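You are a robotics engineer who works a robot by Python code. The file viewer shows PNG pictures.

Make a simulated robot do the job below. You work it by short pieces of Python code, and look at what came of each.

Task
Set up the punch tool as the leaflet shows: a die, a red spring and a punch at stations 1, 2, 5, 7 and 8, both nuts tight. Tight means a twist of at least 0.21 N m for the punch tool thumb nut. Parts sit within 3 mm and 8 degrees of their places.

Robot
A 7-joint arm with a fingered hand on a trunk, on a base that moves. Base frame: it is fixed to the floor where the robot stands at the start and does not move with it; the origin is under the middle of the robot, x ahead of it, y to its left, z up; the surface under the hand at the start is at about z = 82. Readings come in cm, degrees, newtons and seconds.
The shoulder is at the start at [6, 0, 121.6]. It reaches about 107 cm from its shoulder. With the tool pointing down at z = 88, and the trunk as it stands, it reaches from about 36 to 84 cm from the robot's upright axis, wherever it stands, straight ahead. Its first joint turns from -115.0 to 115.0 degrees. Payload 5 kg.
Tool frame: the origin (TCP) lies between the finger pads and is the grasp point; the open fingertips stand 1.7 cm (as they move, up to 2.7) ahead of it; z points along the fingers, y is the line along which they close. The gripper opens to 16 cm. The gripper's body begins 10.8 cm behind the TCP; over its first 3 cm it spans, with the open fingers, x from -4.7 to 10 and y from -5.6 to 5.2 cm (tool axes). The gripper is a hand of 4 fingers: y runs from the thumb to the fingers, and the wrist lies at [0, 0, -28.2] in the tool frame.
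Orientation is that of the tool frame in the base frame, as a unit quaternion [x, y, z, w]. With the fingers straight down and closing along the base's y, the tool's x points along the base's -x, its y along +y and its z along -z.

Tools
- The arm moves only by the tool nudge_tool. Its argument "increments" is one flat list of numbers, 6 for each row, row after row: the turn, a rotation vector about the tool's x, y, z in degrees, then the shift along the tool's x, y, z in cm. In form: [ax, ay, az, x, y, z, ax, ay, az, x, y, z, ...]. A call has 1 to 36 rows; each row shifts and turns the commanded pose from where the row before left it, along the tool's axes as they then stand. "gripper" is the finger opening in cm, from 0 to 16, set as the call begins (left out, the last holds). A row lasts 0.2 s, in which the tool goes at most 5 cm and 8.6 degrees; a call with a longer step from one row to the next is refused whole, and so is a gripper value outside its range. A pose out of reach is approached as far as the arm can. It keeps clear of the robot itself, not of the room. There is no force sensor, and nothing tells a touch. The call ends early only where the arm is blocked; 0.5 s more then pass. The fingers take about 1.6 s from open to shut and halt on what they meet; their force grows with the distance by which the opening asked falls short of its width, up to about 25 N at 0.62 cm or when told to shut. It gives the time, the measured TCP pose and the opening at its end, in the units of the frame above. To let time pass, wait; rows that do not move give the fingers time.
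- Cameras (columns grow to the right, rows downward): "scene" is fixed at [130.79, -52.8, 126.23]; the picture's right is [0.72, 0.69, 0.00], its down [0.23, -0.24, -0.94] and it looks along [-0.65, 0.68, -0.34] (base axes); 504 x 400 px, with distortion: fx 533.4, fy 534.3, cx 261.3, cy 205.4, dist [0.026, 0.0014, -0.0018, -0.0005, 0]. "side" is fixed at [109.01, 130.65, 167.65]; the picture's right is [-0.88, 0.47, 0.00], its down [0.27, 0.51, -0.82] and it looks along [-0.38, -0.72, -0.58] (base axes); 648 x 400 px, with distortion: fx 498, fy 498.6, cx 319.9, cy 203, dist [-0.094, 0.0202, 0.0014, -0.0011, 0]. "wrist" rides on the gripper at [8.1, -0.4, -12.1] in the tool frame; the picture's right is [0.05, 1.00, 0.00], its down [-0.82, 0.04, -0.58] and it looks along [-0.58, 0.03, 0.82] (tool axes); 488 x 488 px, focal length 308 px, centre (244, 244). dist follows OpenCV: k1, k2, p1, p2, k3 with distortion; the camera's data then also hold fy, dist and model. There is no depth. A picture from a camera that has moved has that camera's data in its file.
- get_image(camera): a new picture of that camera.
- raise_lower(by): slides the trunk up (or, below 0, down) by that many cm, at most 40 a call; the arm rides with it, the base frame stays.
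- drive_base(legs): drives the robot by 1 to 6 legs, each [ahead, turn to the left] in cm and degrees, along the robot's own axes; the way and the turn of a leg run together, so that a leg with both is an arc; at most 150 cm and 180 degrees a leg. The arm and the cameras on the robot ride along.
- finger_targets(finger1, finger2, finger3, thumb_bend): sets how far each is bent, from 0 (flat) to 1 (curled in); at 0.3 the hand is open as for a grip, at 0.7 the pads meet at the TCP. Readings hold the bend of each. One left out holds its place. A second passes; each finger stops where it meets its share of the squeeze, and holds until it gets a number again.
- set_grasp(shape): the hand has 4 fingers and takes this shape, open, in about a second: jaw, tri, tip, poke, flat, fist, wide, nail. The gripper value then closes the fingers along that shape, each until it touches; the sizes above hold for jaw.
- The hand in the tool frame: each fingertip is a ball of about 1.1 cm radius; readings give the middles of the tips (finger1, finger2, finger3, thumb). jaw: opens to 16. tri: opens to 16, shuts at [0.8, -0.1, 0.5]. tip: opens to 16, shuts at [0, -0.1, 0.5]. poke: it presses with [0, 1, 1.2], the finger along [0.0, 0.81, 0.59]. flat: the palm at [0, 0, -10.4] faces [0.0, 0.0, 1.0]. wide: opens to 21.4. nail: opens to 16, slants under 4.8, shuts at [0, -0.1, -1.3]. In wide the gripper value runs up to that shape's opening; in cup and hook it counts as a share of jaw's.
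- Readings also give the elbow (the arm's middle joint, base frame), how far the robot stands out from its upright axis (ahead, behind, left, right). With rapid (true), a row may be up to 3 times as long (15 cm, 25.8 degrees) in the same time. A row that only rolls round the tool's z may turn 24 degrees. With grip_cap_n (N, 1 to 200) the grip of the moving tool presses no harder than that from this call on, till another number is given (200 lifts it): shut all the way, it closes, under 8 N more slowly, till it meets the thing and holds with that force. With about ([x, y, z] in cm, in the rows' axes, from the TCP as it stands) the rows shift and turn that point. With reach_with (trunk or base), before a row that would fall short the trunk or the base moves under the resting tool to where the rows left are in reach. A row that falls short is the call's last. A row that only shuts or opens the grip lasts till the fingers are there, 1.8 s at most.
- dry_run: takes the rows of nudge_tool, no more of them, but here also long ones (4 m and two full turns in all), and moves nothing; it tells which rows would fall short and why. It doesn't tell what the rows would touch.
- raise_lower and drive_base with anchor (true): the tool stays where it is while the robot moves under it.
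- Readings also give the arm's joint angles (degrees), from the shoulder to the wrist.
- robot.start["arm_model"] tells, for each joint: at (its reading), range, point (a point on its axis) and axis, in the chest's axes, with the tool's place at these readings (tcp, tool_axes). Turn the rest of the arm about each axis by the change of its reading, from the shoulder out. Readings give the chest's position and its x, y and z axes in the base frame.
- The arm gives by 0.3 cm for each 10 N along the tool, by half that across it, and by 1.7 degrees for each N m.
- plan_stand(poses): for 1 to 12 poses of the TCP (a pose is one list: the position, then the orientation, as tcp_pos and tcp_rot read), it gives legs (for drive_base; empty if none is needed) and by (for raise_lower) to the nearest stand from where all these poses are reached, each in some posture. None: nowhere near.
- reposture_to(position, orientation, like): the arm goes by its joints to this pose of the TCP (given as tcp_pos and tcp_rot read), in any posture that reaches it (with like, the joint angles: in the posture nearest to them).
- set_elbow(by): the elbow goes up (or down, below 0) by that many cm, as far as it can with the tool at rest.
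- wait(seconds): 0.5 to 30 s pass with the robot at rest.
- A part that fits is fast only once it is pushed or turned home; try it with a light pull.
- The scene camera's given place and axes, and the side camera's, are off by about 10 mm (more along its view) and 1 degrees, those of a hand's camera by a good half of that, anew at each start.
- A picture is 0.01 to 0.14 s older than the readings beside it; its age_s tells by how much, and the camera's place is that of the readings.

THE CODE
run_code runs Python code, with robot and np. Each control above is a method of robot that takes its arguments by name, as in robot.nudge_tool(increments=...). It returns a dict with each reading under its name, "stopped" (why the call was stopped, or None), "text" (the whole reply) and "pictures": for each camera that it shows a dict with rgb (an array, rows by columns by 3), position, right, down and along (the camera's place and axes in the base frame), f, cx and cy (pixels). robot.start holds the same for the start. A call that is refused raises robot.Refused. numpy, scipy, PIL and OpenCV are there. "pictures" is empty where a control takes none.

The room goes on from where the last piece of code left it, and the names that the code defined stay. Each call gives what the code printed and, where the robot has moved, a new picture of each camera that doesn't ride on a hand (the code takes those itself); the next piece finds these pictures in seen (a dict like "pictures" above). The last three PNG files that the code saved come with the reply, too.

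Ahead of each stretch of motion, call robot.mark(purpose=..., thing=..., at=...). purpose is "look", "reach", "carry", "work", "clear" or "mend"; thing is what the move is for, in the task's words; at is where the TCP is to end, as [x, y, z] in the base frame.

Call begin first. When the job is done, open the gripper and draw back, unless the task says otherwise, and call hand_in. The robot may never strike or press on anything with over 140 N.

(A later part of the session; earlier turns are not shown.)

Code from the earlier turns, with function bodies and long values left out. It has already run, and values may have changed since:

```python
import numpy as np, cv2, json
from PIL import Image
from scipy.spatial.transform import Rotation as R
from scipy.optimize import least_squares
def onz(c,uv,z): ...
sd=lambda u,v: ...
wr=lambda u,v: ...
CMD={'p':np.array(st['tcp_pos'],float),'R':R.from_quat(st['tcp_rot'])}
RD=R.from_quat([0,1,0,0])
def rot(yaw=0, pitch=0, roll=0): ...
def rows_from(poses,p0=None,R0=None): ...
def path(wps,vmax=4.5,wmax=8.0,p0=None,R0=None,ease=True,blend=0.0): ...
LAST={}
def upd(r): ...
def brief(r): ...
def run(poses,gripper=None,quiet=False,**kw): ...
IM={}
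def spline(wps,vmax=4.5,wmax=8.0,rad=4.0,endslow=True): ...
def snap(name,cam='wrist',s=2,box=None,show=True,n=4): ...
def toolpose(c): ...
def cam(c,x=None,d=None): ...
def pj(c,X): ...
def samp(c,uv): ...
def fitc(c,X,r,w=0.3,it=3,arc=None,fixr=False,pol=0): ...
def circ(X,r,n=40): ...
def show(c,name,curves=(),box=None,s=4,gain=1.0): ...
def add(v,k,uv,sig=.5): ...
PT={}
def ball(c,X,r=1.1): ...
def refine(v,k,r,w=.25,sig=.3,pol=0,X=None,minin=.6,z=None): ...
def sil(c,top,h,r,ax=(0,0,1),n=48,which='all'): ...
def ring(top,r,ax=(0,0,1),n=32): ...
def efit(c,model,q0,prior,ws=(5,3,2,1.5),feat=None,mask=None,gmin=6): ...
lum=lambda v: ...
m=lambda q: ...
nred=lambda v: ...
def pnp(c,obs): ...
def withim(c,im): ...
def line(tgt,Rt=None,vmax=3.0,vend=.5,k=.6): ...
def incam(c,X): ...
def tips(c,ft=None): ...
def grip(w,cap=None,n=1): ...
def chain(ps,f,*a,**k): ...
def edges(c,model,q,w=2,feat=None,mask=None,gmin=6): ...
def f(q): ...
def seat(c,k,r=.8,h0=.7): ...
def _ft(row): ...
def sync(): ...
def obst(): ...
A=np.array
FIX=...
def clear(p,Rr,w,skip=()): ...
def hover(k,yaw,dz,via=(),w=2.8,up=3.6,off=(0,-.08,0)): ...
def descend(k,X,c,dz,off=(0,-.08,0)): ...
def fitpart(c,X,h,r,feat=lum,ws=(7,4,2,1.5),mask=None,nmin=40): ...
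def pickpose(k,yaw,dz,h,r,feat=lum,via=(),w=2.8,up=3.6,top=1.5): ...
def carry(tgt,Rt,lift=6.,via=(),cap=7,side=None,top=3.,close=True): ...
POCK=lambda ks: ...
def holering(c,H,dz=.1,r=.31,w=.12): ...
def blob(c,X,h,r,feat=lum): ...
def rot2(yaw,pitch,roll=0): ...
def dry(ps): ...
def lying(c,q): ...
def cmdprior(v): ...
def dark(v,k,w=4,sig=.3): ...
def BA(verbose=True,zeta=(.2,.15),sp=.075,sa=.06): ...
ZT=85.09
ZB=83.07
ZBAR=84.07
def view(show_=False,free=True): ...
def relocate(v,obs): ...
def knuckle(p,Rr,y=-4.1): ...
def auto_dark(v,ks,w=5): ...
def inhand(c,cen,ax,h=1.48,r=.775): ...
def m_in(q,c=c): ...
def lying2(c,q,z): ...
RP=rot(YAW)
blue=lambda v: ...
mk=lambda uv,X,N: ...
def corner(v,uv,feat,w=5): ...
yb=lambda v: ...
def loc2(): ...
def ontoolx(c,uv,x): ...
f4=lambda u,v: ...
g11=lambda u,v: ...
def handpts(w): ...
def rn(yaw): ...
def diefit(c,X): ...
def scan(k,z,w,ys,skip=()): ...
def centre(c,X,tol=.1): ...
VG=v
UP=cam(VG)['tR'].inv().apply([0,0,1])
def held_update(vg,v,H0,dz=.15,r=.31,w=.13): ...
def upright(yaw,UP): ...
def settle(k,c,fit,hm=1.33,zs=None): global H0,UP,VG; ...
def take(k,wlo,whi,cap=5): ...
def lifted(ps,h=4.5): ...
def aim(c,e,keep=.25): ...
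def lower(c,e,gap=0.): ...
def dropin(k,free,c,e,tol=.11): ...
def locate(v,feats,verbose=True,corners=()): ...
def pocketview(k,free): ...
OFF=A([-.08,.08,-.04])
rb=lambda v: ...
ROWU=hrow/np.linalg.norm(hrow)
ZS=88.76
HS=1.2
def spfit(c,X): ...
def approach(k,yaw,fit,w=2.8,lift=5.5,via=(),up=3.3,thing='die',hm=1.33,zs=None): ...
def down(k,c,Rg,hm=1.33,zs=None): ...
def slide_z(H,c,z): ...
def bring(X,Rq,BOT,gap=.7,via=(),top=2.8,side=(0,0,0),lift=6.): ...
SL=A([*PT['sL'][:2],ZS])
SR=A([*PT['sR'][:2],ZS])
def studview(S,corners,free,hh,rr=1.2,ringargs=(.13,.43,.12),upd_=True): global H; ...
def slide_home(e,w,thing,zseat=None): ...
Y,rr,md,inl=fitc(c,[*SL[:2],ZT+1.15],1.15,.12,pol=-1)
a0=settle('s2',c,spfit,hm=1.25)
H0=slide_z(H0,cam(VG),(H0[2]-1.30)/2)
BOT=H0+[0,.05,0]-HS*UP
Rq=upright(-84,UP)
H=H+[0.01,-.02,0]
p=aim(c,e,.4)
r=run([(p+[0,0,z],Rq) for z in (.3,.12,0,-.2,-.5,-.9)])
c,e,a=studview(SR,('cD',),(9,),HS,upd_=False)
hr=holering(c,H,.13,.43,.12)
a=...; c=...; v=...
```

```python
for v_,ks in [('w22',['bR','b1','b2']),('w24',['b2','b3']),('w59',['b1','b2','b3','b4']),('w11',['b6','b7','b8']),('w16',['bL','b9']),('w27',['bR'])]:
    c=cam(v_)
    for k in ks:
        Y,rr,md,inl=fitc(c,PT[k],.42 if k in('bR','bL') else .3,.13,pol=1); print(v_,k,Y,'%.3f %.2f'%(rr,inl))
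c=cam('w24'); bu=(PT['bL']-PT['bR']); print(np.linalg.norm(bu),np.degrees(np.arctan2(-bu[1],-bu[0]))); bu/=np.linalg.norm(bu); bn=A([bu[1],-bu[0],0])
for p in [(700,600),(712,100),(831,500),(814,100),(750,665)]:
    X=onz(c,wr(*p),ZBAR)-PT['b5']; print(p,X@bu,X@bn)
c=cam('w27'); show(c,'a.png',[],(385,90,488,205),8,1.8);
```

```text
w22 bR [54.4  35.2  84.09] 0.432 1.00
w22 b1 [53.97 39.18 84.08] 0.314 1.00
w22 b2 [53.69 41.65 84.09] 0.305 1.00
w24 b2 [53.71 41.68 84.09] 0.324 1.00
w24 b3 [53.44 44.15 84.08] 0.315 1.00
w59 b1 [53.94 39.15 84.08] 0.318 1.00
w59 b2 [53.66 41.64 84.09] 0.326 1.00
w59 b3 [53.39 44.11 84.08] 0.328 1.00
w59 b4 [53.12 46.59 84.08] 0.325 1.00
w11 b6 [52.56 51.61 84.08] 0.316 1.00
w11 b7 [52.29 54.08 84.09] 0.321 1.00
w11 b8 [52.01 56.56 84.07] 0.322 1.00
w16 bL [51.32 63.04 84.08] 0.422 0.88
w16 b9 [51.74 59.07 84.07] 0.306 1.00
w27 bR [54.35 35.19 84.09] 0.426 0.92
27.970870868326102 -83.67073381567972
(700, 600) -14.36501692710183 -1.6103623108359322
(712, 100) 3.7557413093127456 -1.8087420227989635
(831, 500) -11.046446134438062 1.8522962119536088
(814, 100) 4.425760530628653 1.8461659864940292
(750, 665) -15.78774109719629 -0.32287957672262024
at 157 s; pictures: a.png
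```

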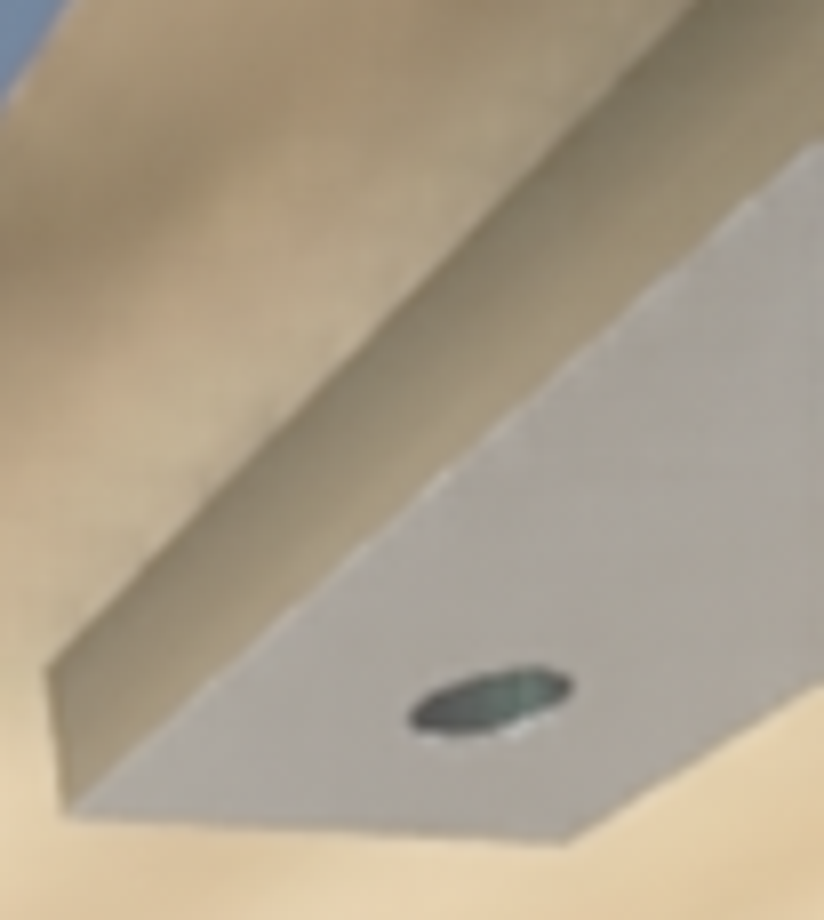

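```python
BS={'bR':-14.,**{'b%d'%i:2.5*(i-5) for i in range(1,10)},'bL':14.}
BR_={k:(.43 if k in('bR','bL') else .318) for k in BS}
SCALE=27.97/28
def barpts(c0,Rb): return {k:c0+Rb.apply([s*SCALE,0,0]) for k,s in BS.items()}
def barfit(c,c0,Rb,flat=True,verbose=True,prior=(.5,.5,.15,1.,1.5,1.5)):
    """pose of the bar (middle of its top; x along it to the left end) from its holes"""
    for it in range(2):
        B=barpts(c0,Rb); O={}
        for k,X in B.items():
            uv=pj(c,X)[0]
            if (X-c['position'])@c['along']<1 or not(12<uv[0]<476 and 14<uv[1]<455): continue
            Y,rr,md,inl=fitc(c,X,BR_[k],.2 if it==0 else .12,pol=1)
            if inl>.6 and abs(rr-BR_[k])<.06: O[k]=pj(c,Y)[0]
        def mk(q): return c0+A([q[0],q[1],0 if flat else q[2]]),Rb*R.from_rotvec([0,0 if flat else q[4],q[5]],degrees=True)
        s=least_squares(lambda q:np.r_[((pj(c,A([barpts(*mk(q))[k] for k in O]))-A(list(O.values())))/.15).ravel(),q/A(prior)],np.zeros(6),loss='soft_l1',f_scale=2); c0,Rb=mk(s.x)
    if verbose: print('bar',list(O),c0,Rb.as_euler('ZYX',degrees=True),'res %.2f'%np.abs(s.fun[:-6]*.15).max())
    return c0,Rb
BC=A([52.85,49.11,ZBAR+.01]); BRot=R.from_euler('z',96.33,degrees=True)
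Rg=rn(-83.67); MIDB=A([0,-.27,-1.27]); t=A([*BC[:2],ZB+1.22+2.6])-Rg.apply(MIDB)+OFF; p=CMD['p']
robot.mark(purpose='reach',thing='guide bar',at=[float(x) for x in t-[0,0,2.6]])
ps=spline([(p+[0,0,6.5],CMD['R']),(t+[-1,-6,4.5],Rg),(t+[0,0,2],Rg),(t,Rg)],rad=3)
r=run(ps+ps[-1:],gripper=4.6); print(r['fingertips'])
v=view(True); c=cam(v); c0,Rb=barfit(c,BC,BRot)
want=A([*c0[:2],ZB+1.2])-Rg.apply(MIDB); print(clear(want,Rg,4.6,['bar']))
assert np.linalg.norm(c0-BC)<.5
r=run(line(aim(c,c['tp']-want,.5),Rg,vend=.35))
v=view(); c=cam(v); c0,Rb=barfit(c,c0,Rb,flat=False,prior=(.3,.3,.1,1,.05,1)); print('bar middle in tool',incam(c,c0),c['tp'])
show(c,'a.png',[circ(X,BR_[k]) for k,X in barpts(c0,Rb).items()]+tips(c),(140,150,370,320),5,1.5);
```

```text
t 160.0 tcp [53.12, 49.22, 85.55] rpy [  2.19  -0.04 -83.68] w 4.72 stopped None J [13.1, 46.0, -14.7, 106.2, 12.8, 32.8, -9.9]
[[3.05, 12.37, -1.45], [0.05, 3.41, -1.11], [-3.06, 12.36, -1.48], [0.02, -3.49, -1.5]]
w68 cmd-meas [-0.24  0.    0.04] [ 0.1  -0.23  0.17]
bar ['bR', 'b1', 'b2', 'b3', 'b4', 'b5', 'b6', 'b7', 'b8'] [52.79 49.08 84.08] [96.25  0.    0.  ] res 0.62
(1.6, 'st1')
t 161.1 tcp [53.07, 49.25, 83.03] rpy [  2.11   0.05 -83.68] w 4.72 stopped None J [14.1, 48.8, -13.3, 105.7, 14.4, 29.7, -9.9]
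w69 cmd-meas [-0.02 -0.04  0.03] [ 0.03 -0.23  0.05]
bar ['bR', 'b1', 'b2', 'b3', 'b4', 'b5', 'b6', 'b7', 'b8'] [52.84 49.14 84.1 ] [96.36  0.11  0.  ] res 0.17
bar middle in tool [ 0.01 -0.18 -1.12] [53.06 49.16 82.98]
at 161 s; pictures: scene, side, w68.png, a.png
```

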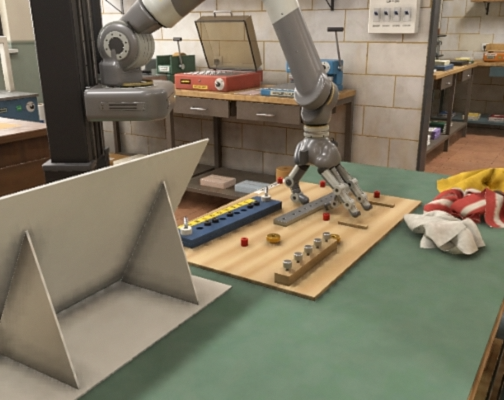

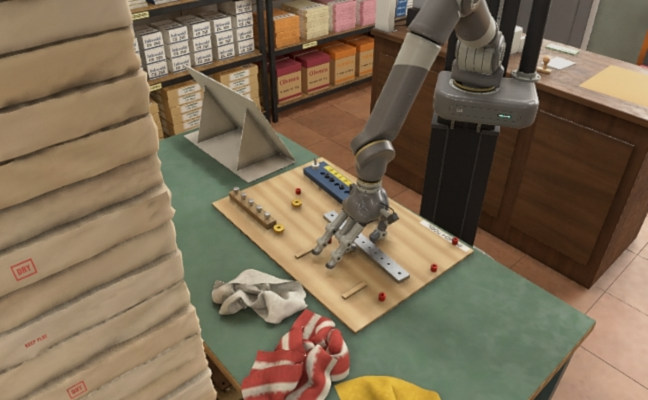

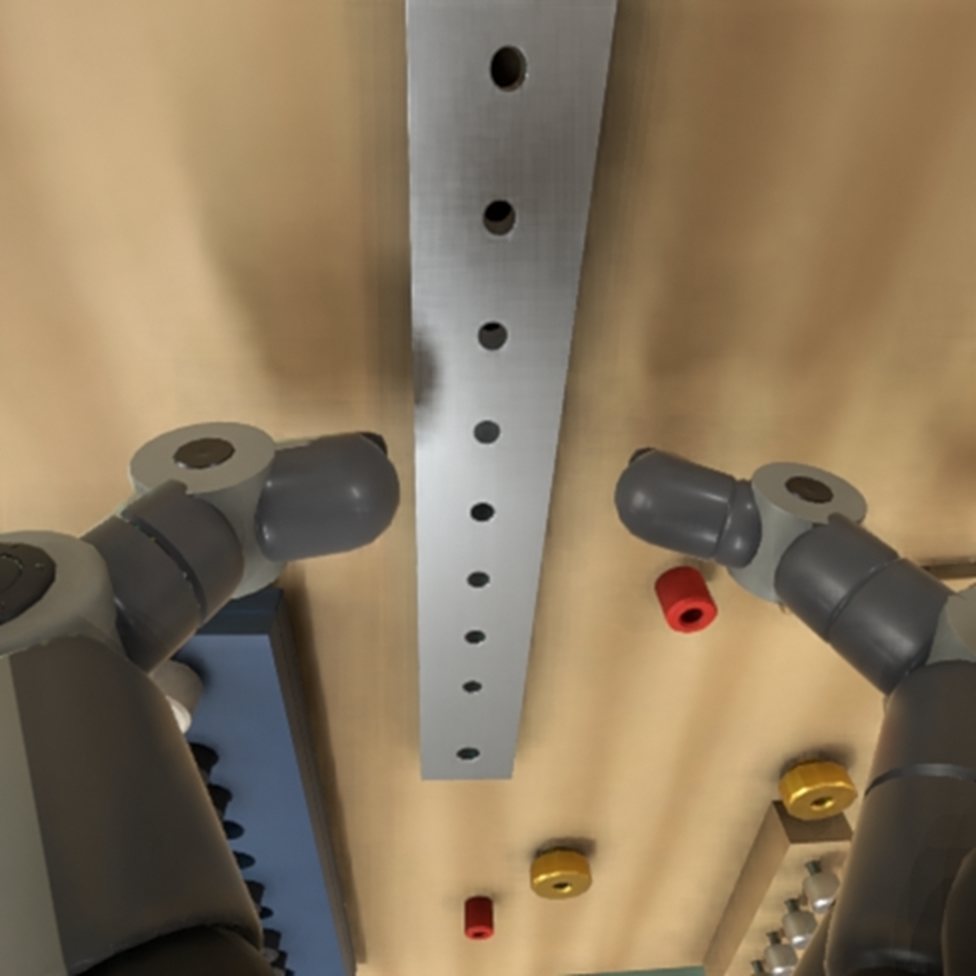

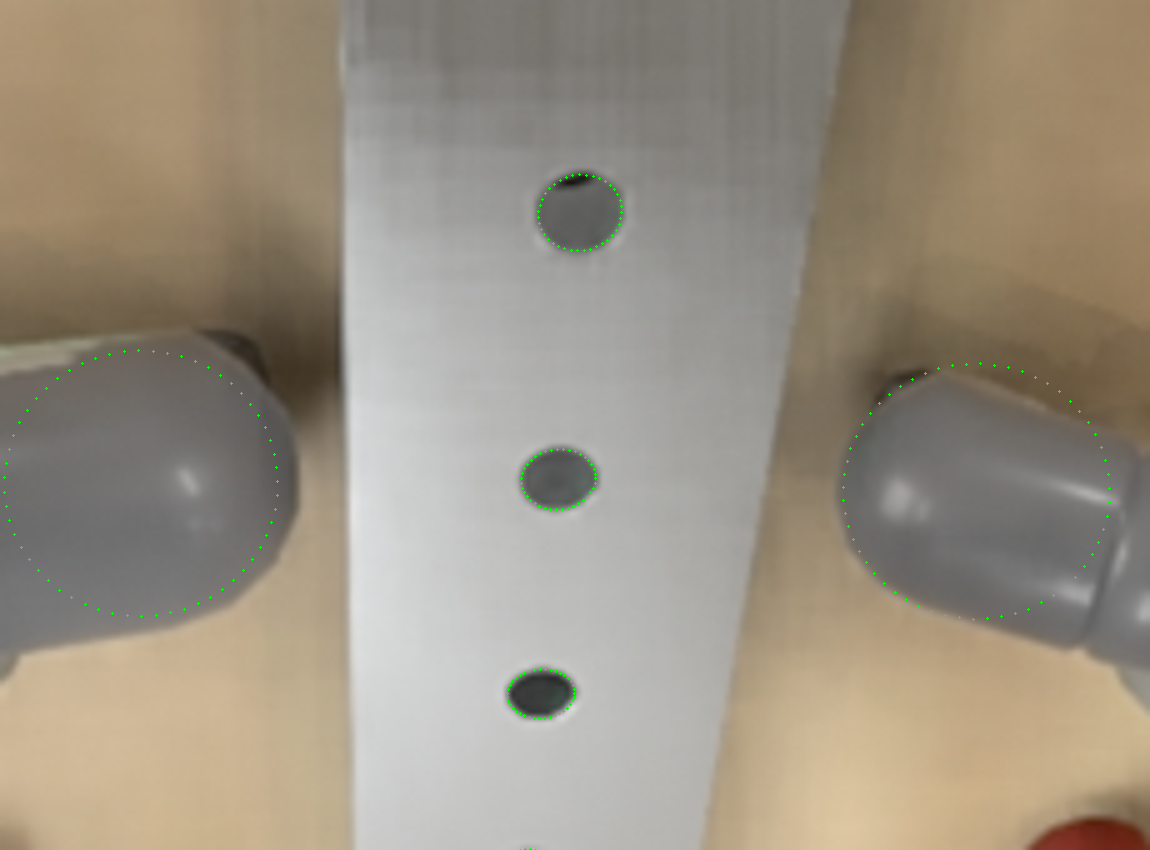

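```python
r=run([(CMD['p']+[0.03,0,-.15],Rg)]*2)
r=grip(0,20); print(r['fingertips'],r['bend'])
robot.mark(purpose='carry',thing='guide bar',at=[46.2,26.0,86.2])
if 2.5<r['gripper_width']<3.8:
    p=CMD['p']; r=run([(p+[0,0,z],Rg) for z in (.25,.6,1.1,1.7)]); print(r['fingertips'],r['bend'])
v=view(True); c=cam(v)
c1,Rb1=barfit(c,c['tp']+c['tR'].apply([0,-.2,-1.2]),Rb,flat=False,prior=(.5,.5,.3,1,4,2)); print('bar middle in tool',incam(c,c1),c['tp'])
show(c,'a.png',[circ(X,BR_[k]) for k,X in barpts(c1,Rb1).items()]+tips(c),(140,150,370,320),5,1.5); s=snap('s','scene',8,(260,160,390,240),n=6)
```

```text
t 161.6 tcp [53.11, 49.19, 82.81] rpy [  2.11   0.05 -83.68] w 4.72 stopped None J [14.2, 49.0, -13.3, 105.5, 14.4, 29.9, -10.0]
t 163.1 tcp [53.08, 49.23, 82.76] rpy [  2.11   0.05 -83.68] w 2.93 stopped None J [14.2, 49.0, -13.3, 105.5, 14.4, 29.8, -9.9]
[[2.98, 11.38, -0.66], [0.0, 2.3, -1.24], [-3.05, 11.27, -0.62], [-0.05, -2.94, -1.37]] [0.12, 0.69, 0.11, 0.51]
t 164.4 tcp [53.02, 48.99, 84.39] rpy [  2.27   0.04 -83.68] w 2.65 stopped None J [13.7, 46.9, -14.0, 106.4, 13.6, 31.1, -10.0]
[[3.0, 9.51, 0.39], [0.0, 2.3, -1.24], [-3.05, 9.85, 0.31], [0.04, -2.93, -1.34]] [0.27, 0.69, 0.24, 0.52]
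w70 cmd-meas [-0.1   0.03  0.02] [-0.08 -0.11  0.11]
bar ['b4', 'b5', 'b6', 'b7', 'b8'] [52.91 49.14 85.3 ] [96.23  0.2  -0.  ] res 0.24
bar middle in tool [ 0.03 -0.18 -0.77] [53.12 49.13 84.54]
at 164 s; pictures: scene, side, w70.png, a.png, s.png
```

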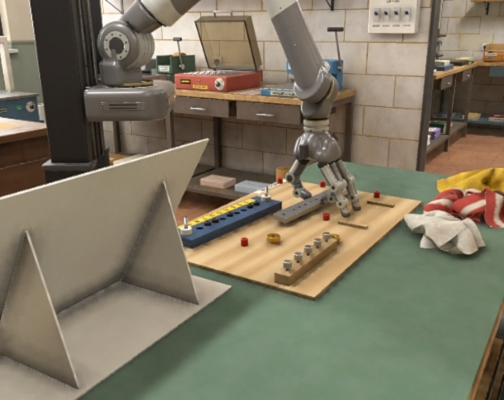

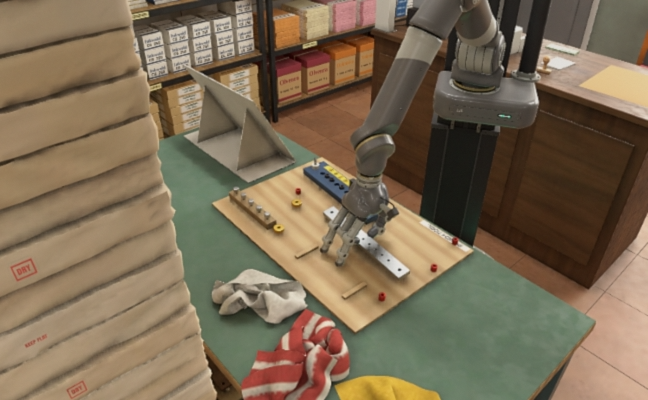

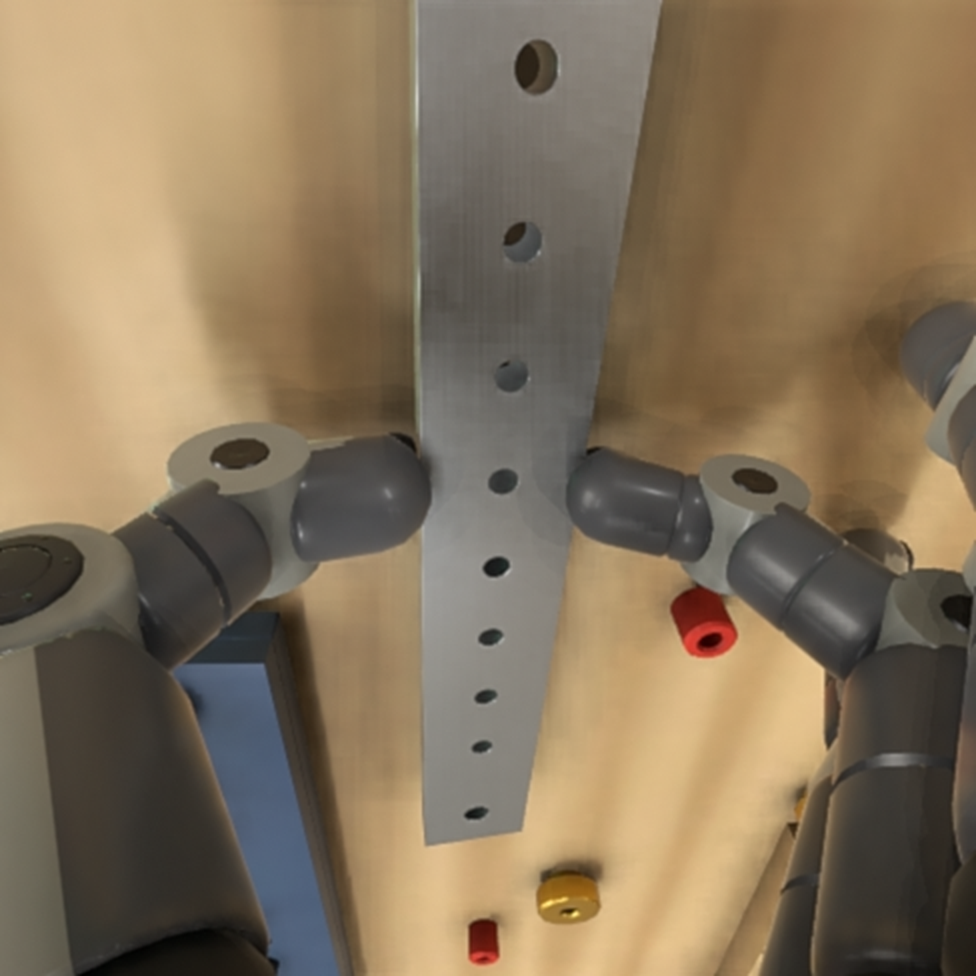

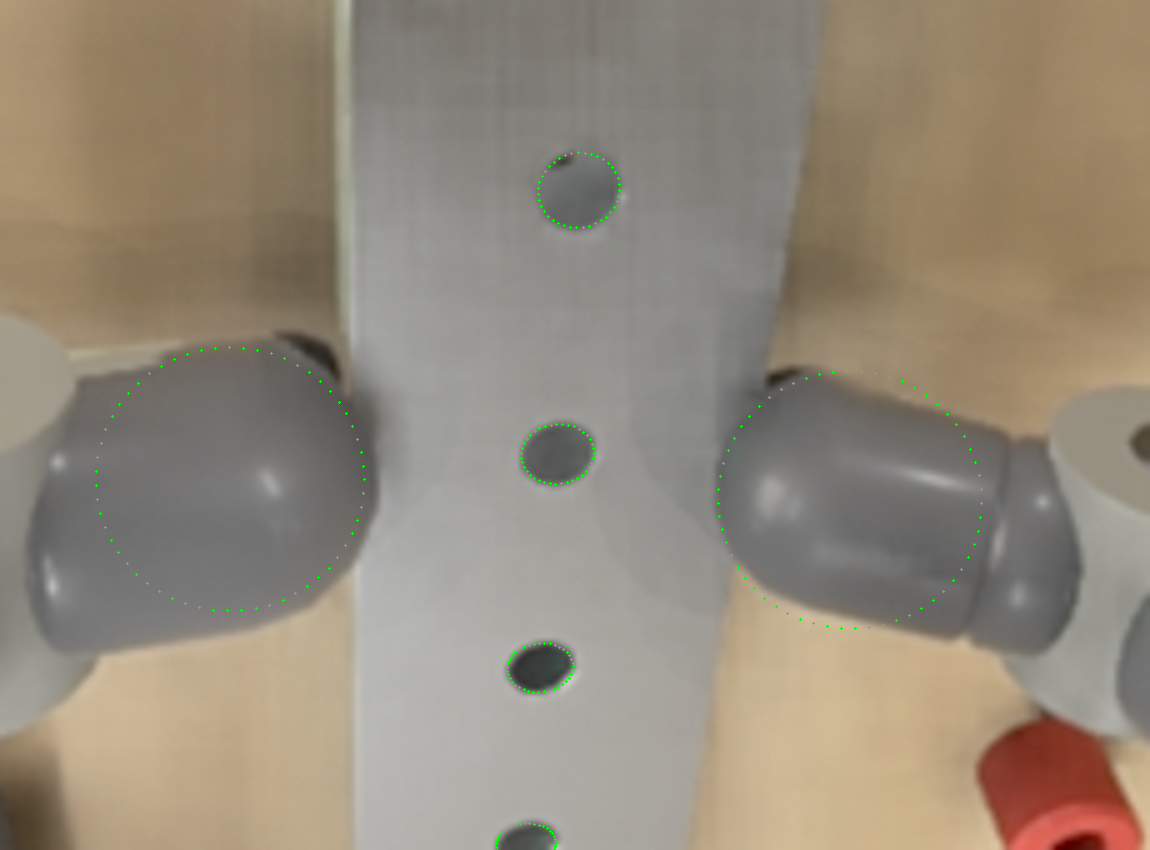

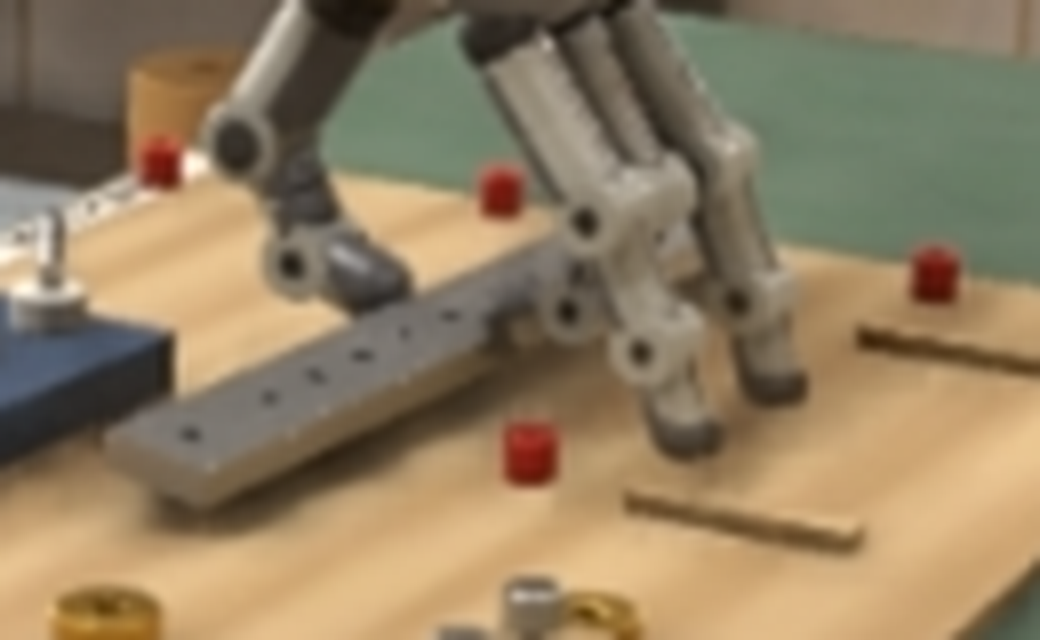

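```python
def fitcn(c,X,r,ax,w=.12):
    q,i=efit(c,lambda q:ring(X+Rperp(ax)@q[:2],q[2],ax,n=48),[0,0,r],[1,1,.05],feat=lum,gmin=3,ws=(w*25,2,1.5)); return X+Rperp(ax)@q[:2],q[2],i
def Rperp(ax):
    u=np.cross([0,1,0],ax); u/=np.linalg.norm(u); return np.c_[u,np.cross(ax,u)]
BW=1.8; BL=15.8
def barmodel(c0,Rb,ks,ends=True):
    up=Rb.apply([0,0,1]); B=barpts(c0,Rb); parts=[ring(B[k],BR_[k]+.005,up,n=20) for k in ks]
    return tuple(np.vstack([p[j] for p in parts]) for j in range(3))
def bar6(c,c0,Rb,ks,ws=(3,2,1.5)):
    def mk(q): return c0+q[:3],Rb*R.from_rotvec(q[3:],degrees=True)
    q,i=efit(c,lambda q:barmodel(*mk(q),ks),np.zeros(6),[.5,.5,.3,10,3,2],feat=lum,gmin=3,ws=ws); c1,R1=mk(q)
    print('bar',c1,'yaw,pitch,roll',R1.as_euler('ZYX',degrees=True),i['med'],i['n'],i['sd'],'| in tool',incam(c,c1),(c['tR'].inv()*R1).as_euler('ZYX',degrees=True)); return c1,R1
KS=['bR']+['b%d'%i for i in range(1,9)]
cA_,RA_=bar6(cam('w69'),c0,Rb,KS[:-1])
c=cam('w70'); c1,R1=bar6(c,c1,Rb1*R.from_euler('x',8,degrees=True),KS)
r=upd(robot.wait(seconds=1.0)); print(r['fingertips'])
v=view(); c=cam(v); c2,R2=bar6(c,c1,R1,KS)
def outline(c0,Rb):
    t=np.linspace(-1,1,60)[:,None]; return np.vstack([c0+Rb.apply(t*A([BL,0,0])+[0,s*BW,0]) for s in (1,-1)]+[c0+Rb.apply(t*A([0,BW,0])+[-BL,0,0])])
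show(c,'a.png',[barmodel(c2,R2,KS)[0],outline(c2,R2)],(170,160,330,440),4,1.4);
```

```text
bar [52.84 49.14 84.09] yaw,pitch,roll [96.39  0.14  0.36] 0.19 160 [0.   0.01 0.01 0.93 0.06 0.03] | in tool [ 0.01 -0.18 -1.12] [  -0.12   -0.13 -177.37]
bar [52.91 49.15 85.32] yaw,pitch,roll [96.28  0.02  8.4 ] 0.24 178 [0.   0.   0.01 0.89 0.04 0.02] | in tool [ 0.04 -0.18 -0.79] [  -0.06   -0.11 -169.2 ]
[[2.88, 9.39, 0.38], [0.0, 2.3, -1.24], [-3.05, 9.85, 0.31], [0.04, -2.93, -1.34]]
w71 cmd-meas [-0.1   0.04 -0.  ] [-0.06 -0.12  0.08]
bar [52.91 49.14 85.32] yaw,pitch,roll [96.31  0.04  8.29] 0.24 180 [0.   0.   0.01 0.89 0.04 0.02] | in tool [ 0.04 -0.18 -0.79] [  -0.06   -0.11 -169.32]
at 165 s; pictures: scene, side, a.png
```

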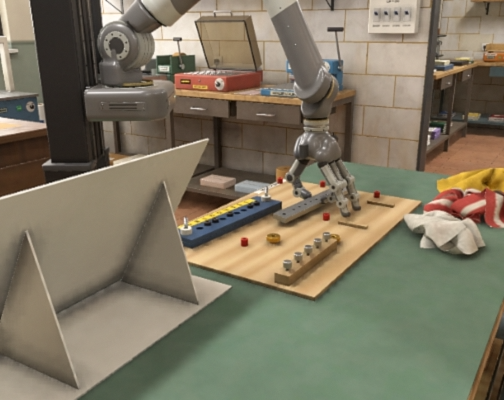

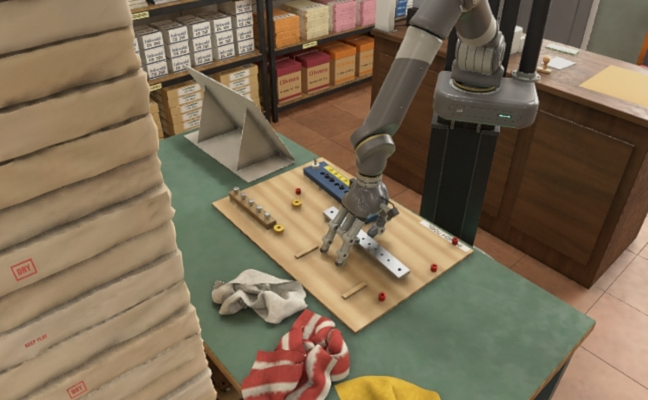

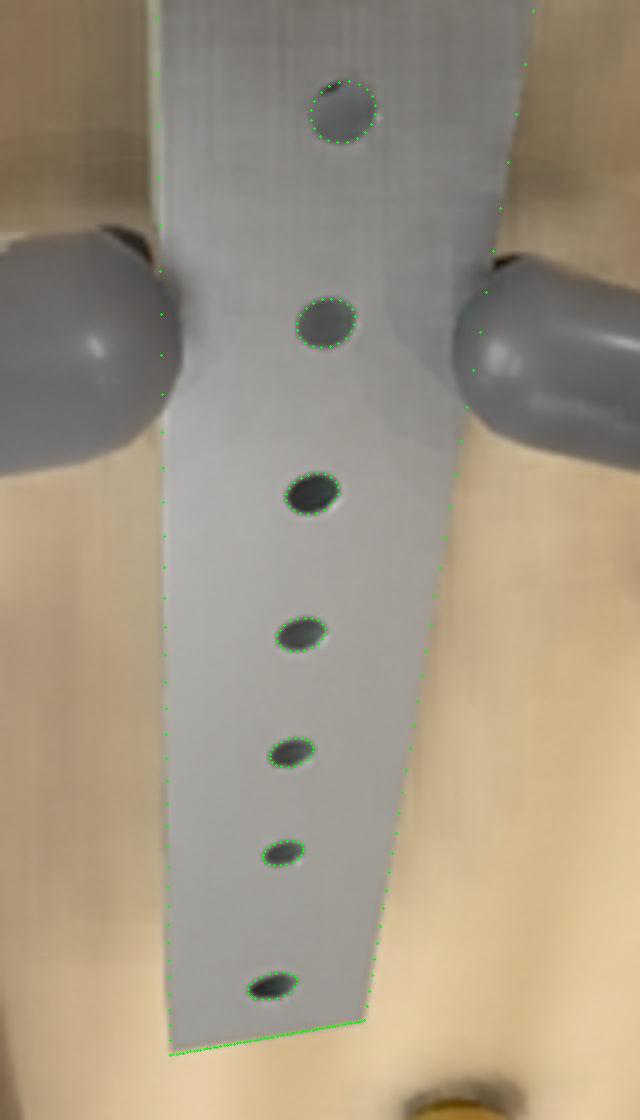

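```python
BIN=(incam(c,c2),c['tR'].inv()*(R2*R.from_euler('x',.2,degrees=True)))   # bar in the hand
su=SL-SR; print(np.linalg.norm(su)); SYAW=np.degrees(np.arctan2(su[1],su[0])); RBT=R.from_euler('z',SYAW,degrees=True); SM=(SL+SR)/2; print(SYAW,SM)
Rq=RBT*BIN[1].inv(); tgt=A([*SM[:2],ZS+1.0+.6])-Rq.apply(BIN[0])+OFF; p=CMD['p']; print(tgt,(Rq*RD.inv()).as_euler('xyz',degrees=True))
ps=spline([(A([p[0],p[1],tgt[2]+1.6]),Rq),(tgt+[0,0,1.6],Rq),(tgt,Rq)],vmax=2.6,wmax=3,rad=2.0); ps=[(p+[0,0,.5],CMD['R'])]+ps
r=run(ps+ps[-1:]); print(r['fingertips'])
v=view(True); c=cam(v)
c3,R3=bar6(c,c['tp']+c['tR'].apply(BIN[0]),c['tR']*BIN[1],KS)
s=snap('s','scene',8,(165,160,300,250),n=6)
```

```text
27.961262489379838
96.34471747887942 [45.97 26.   88.76]
[46.21 26.07 89.58] [ 10.88   0.12 -83.7 ]
t 168.8 tcp [46.31, 26.01, 89.64] rpy [ 10.64  -0.02 -83.65] w 2.64 stopped None J [52.6, 28.8, -0.6, 133.1, 17.2, 9.4, -34.4]
[[2.88, 9.39, 0.38], [0.0, 2.3, -1.24], [-3.05, 9.85, 0.31], [0.04, -2.93, -1.34]]
w72 cmd-meas [-0.18  0.15 -0.15] [ 0.05 -0.16  0.01]
bar [46.01 25.96 90.39] yaw,pitch,roll [96.29  0.2  -0.32] 0.25 180 [0.   0.   0.01 0.98 0.05 0.03] | in tool [ 0.03 -0.18 -0.77] [  -0.05   -0.29 -169.61]
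at 169 s; pictures: scene, side, w72.png, s.png
```

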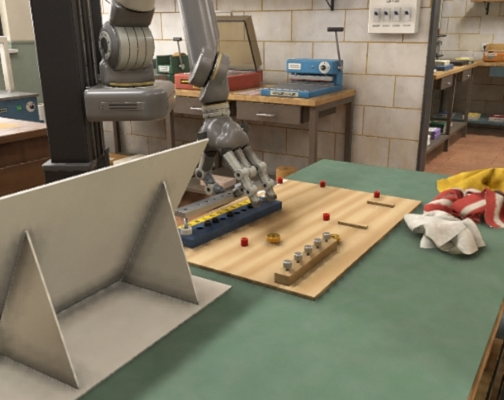

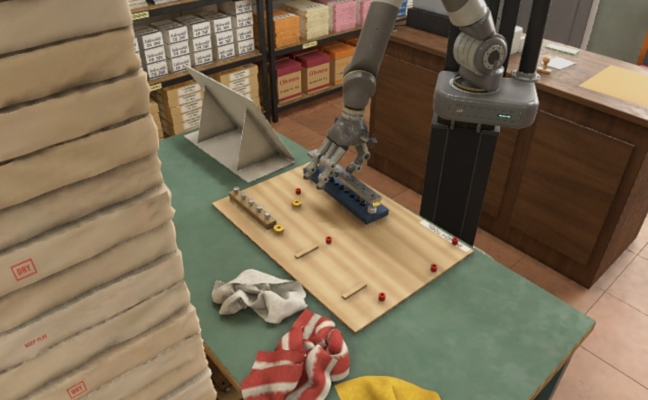

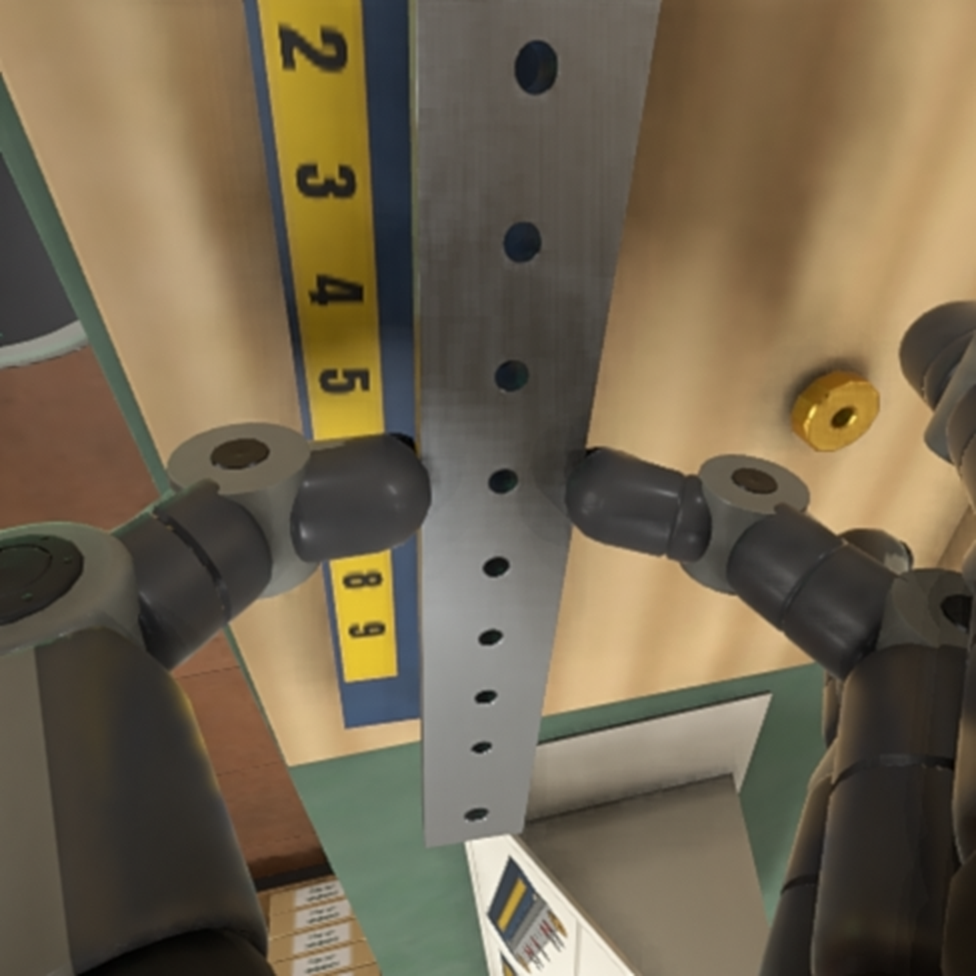

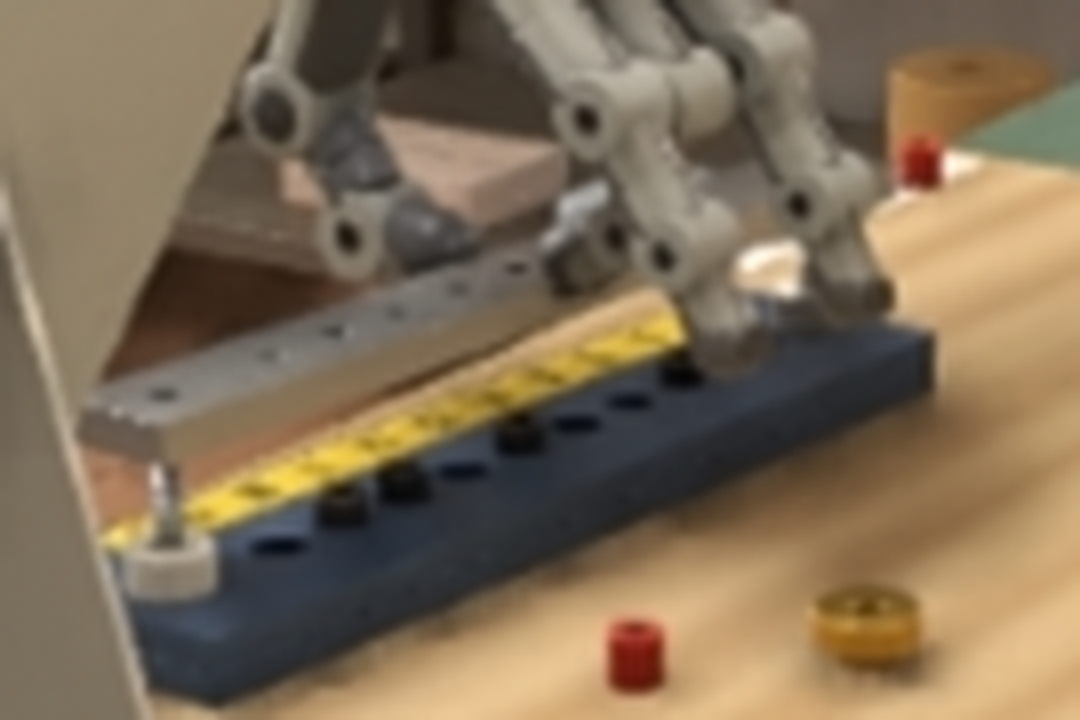

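```python
import inspect
print(CMD,LAST.keys())
c=cam('w72'); print(c.keys())
```

```text
{'p': array([46.21, 26.07, 89.58]), 'R': Rotation.from_matrix(array([[-0.11,  0.98,  0.19],
                            [ 0.99,  0.11,  0.02],
                            [ 0.  ,  0.19, -0.98]]))} dict_keys(['stopped', 'text', 't', 'tcp_pos', 'tcp_rot', 'gripper_width', 'shape', 'bend', 'fingertips', 'joint angles', 'elbow', "joints allow a turn about the tool's z of", 'trunk travel left (down, up)', 'robot x, y, heading', 'stands out', 'chest position', 'chest axes', 'pictures'])
dict_keys(['rgb', 'position', 'right', 'down', 'along', 'f', 'cx', 'cy', 'tp', 'tR'])
at 169 s; pictures: none, as the robot has not moved
```

```python
c=cam('w72')
show(c,'a.png',[outline(c3,R3)]+[circ(x,.32) for x in barpts(c3,R3).values()]+[A([PT['cC']])],None,2,1.4)
show(cam('w46'),'b.png',[],None,2,1.4)
show(cam('w65'),'c.png',[],None,2,1.4)
print(IM['w72'].get('d'),IM['w46'].get('d'),IM['w65'].get('d'))
```

```text
[-0.06  0.04 -0.06  0.    0.    0.  ] [ 0.06 -0.   -0.07  0.01  0.02 -0.  ] [-0.05 -0.03  0.11 -0.   -0.   -0.01]
at 169 s; pictures: a.png, b.png, c.png
```

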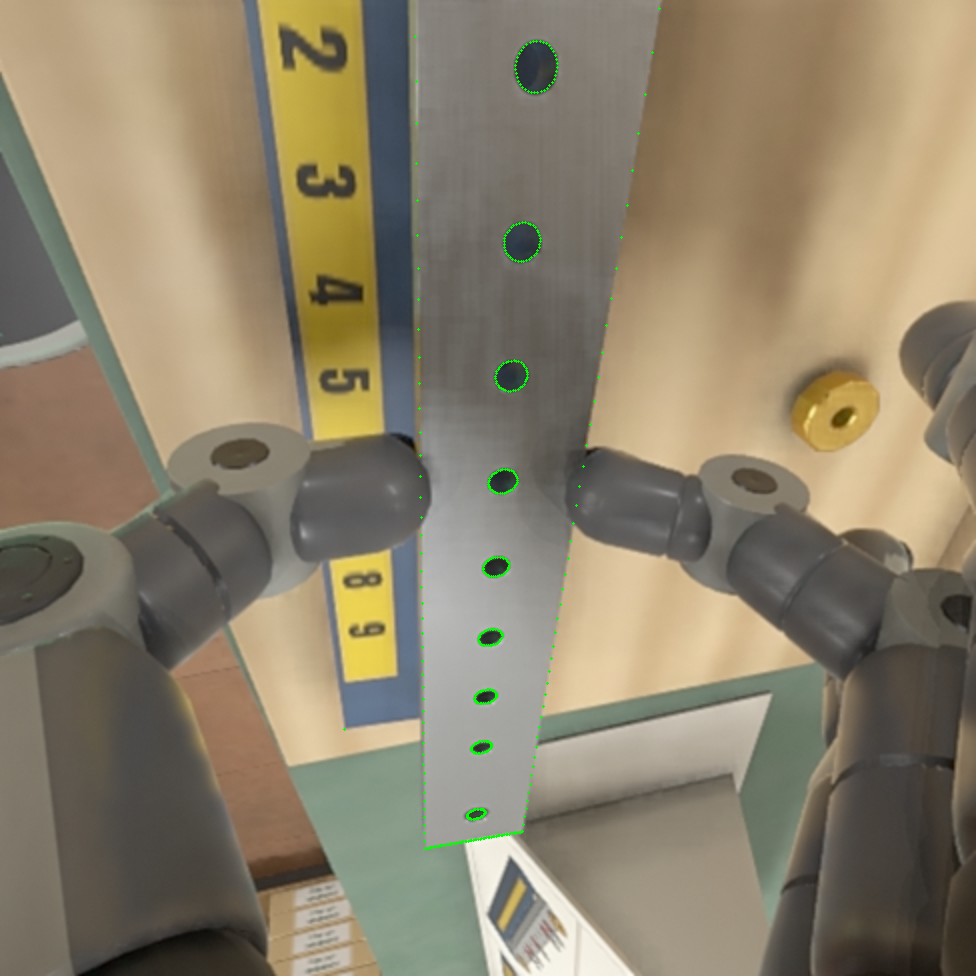

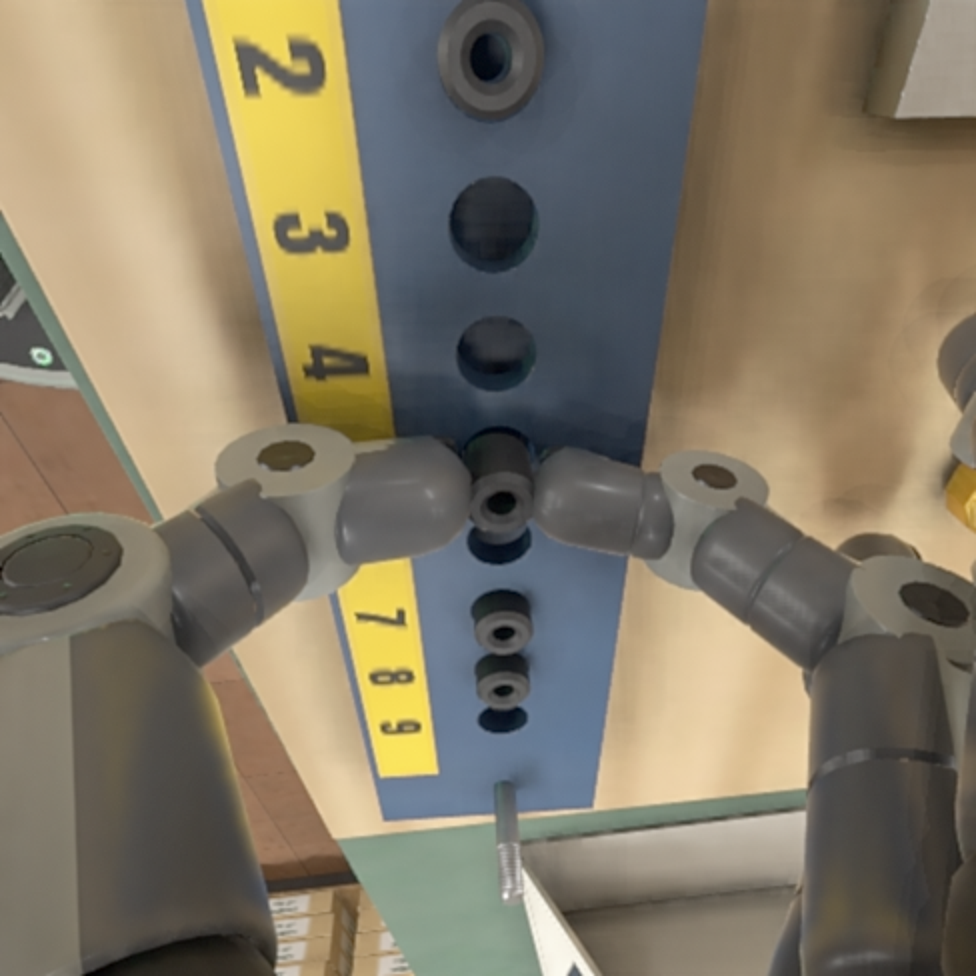

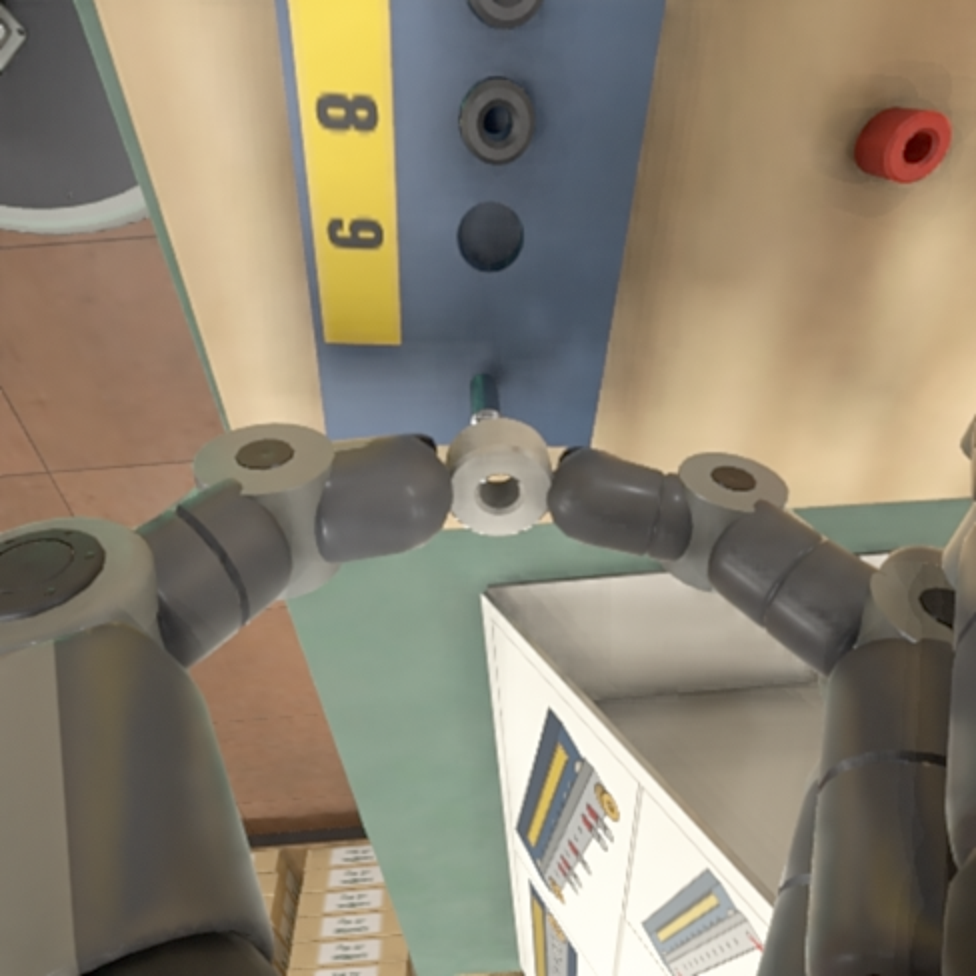

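```python
ZL=ZT+.06
print(ROWU,RP)
RU=(PT['h9']-PT['h1']); RU[2]=0; RU/=np.linalg.norm(RU); RV=np.cross([0,0,1],RU); print(RU,RV)
def rect(c,X,half=(.8,.8),res=.02):
    a=np.arange(-half[0],half[0]+1e-6,res); b=np.arange(-half[1],half[1]+1e-6,res)
    P=X+a[:,None,None]*RU+b[None,:,None]*RV; uv=pj(c,P.reshape(-1,3)).reshape(len(a),len(b),2).astype(np.float32)
    return cv2.remap(np.asarray(c['rgb'],np.float32),uv[...,0],uv[...,1],cv2.INTER_CUBIC)
# digit centres
DIG={}
REF={2:'w46',3:'w46',4:'w46',7:'w46',8:'w65',9:'w65'}
for k in range(1,10):
    X=PT['h%d'%k]-RV*3.2; X[2]=ZL; DIG[k]=X
ims=[]
for k,v in REF.items():
    ims.append(np.vstack([rect(cam(v),DIG[k]),rect(cam('w72'),DIG[k])]))
Image.fromarray(np.clip(np.hstack(ims),0,255).astype(np.uint8)).resize((81*6*2,81*4)).save('a.png')
```

```text
[ 0.11 -0.99  0.  ] Rotation.from_matrix(array([[-0.11,  0.99,  0.  ],
                            [ 0.99,  0.11,  0.  ],
                            [ 0.  ,  0.  , -1.  ]]))
[ 0.11 -0.99  0.  ] [ 0.99  0.11 -0.  ]
at 169 s; pictures: a.png
```

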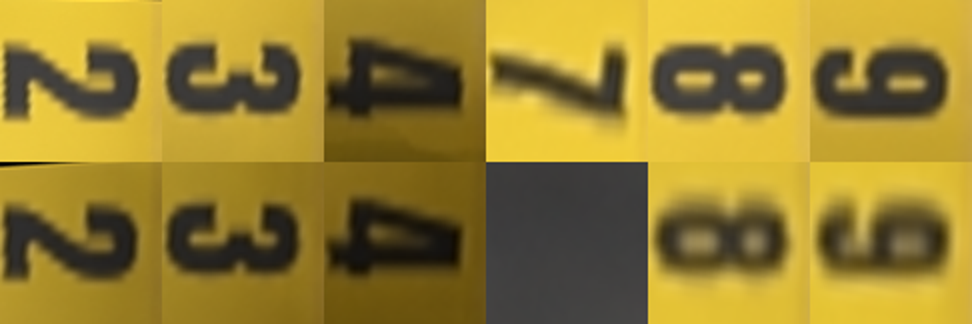

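```python
for k in DIG: DIG[k]=DIG[k]-RV*.1
def digmatch(c,k,ref=None):
    a=lum(rect(cam(ref or REF[k]),DIG[k],(.7,.85))).astype(np.float32); b=lum(rect(c,DIG[k],(1.0,1.15))).astype(np.float32)
    a=cv2.GaussianBlur(a,(0,0),2);b=cv2.GaussianBlur(b,(0,0),1.5)
    m=cv2.matchTemplate(b,a,cv2.TM_CCOEFF_NORMED); i,j=np.unravel_index(m.argmax(),m.shape)
    if not(0<i<m.shape[0]-1 and 0<j<m.shape[1]-1): return None,0
    sub=lambda l,c_,r:.5*(l-r)/(l-2*c_+r)
    di=i+sub(m[i-1,j],m[i,j],m[i+1,j])-(m.shape[0]-1)/2; dj=j+sub(m[i,j-1],m[i,j],m[i,j+1])-(m.shape[1]-1)/2
    return DIG[k]+.02*(di*RU+dj*RV),float(m.max())
for k in DIG: PT['g%d'%k]=DIG[k]
def digloc(v,ks=(2,3,4,8,9),corners=('cC',),extra={}):
    c=cam(v); obs=dict(extra)
    for k in ks:
        uv=pj(c,DIG[k])[0]
        if not(12<uv[0]<476 and 12<uv[1]<476): continue
        X,sc=digmatch(c,k)
        if sc>.8: obs['g%d'%k]=pj(c,X)[0]; print(k,X-DIG[k],round(sc,2))
    for k in corners:
        uv=pj(c,PT[k])[0]
        if 10<uv[0]<478 and 10<uv[1]<478:
            u2=corner(v,uv,yb,6)
            if np.linalg.norm(u2-uv)<4: obs[k]=u2
    return relocate(v,obs)
c=digloc('w72')
c4,R4=bar6(c,c3,R3,KS)
B=barpts(c4,R4); print('R',B['bR']-A([*SR[:2],0]),'L',B['bL']-A([*SL[:2],0]),SL,SR, 'tcp',c['tp'])
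```

```text
2 [-0.    0.01  0.  ] 0.98
3 [-0.01  0.02  0.  ] 0.99
4 [-0.01  0.04  0.  ] 0.95
8 [0.02 0.02 0.  ] 0.98
9 [0.03 0.05 0.  ] 0.95
[-0.06  0.02 -0.02  0.    0.   -0.05] [ 0.  -0.1  0.1  0.   0.2  0.2 -0.2 -0.3 -0.3 -0.  -0.1  0.1]
bar [46.   25.95 90.43] yaw,pitch,roll [96.24  0.19 -0.26] 0.26 180 [0.   0.   0.01 0.99 0.05 0.03] | in tool [ 0.03 -0.18 -0.77] [  -0.05   -0.28 -169.55]
R [ 0.02 -0.06 90.48] L [ 0.06 -0.04 90.38] [44.42 39.89 88.76] [47.51 12.1  88.76] tcp [46.33 25.95 89.7 ]
at 169 s; pictures: none, as the robot has not moved
```

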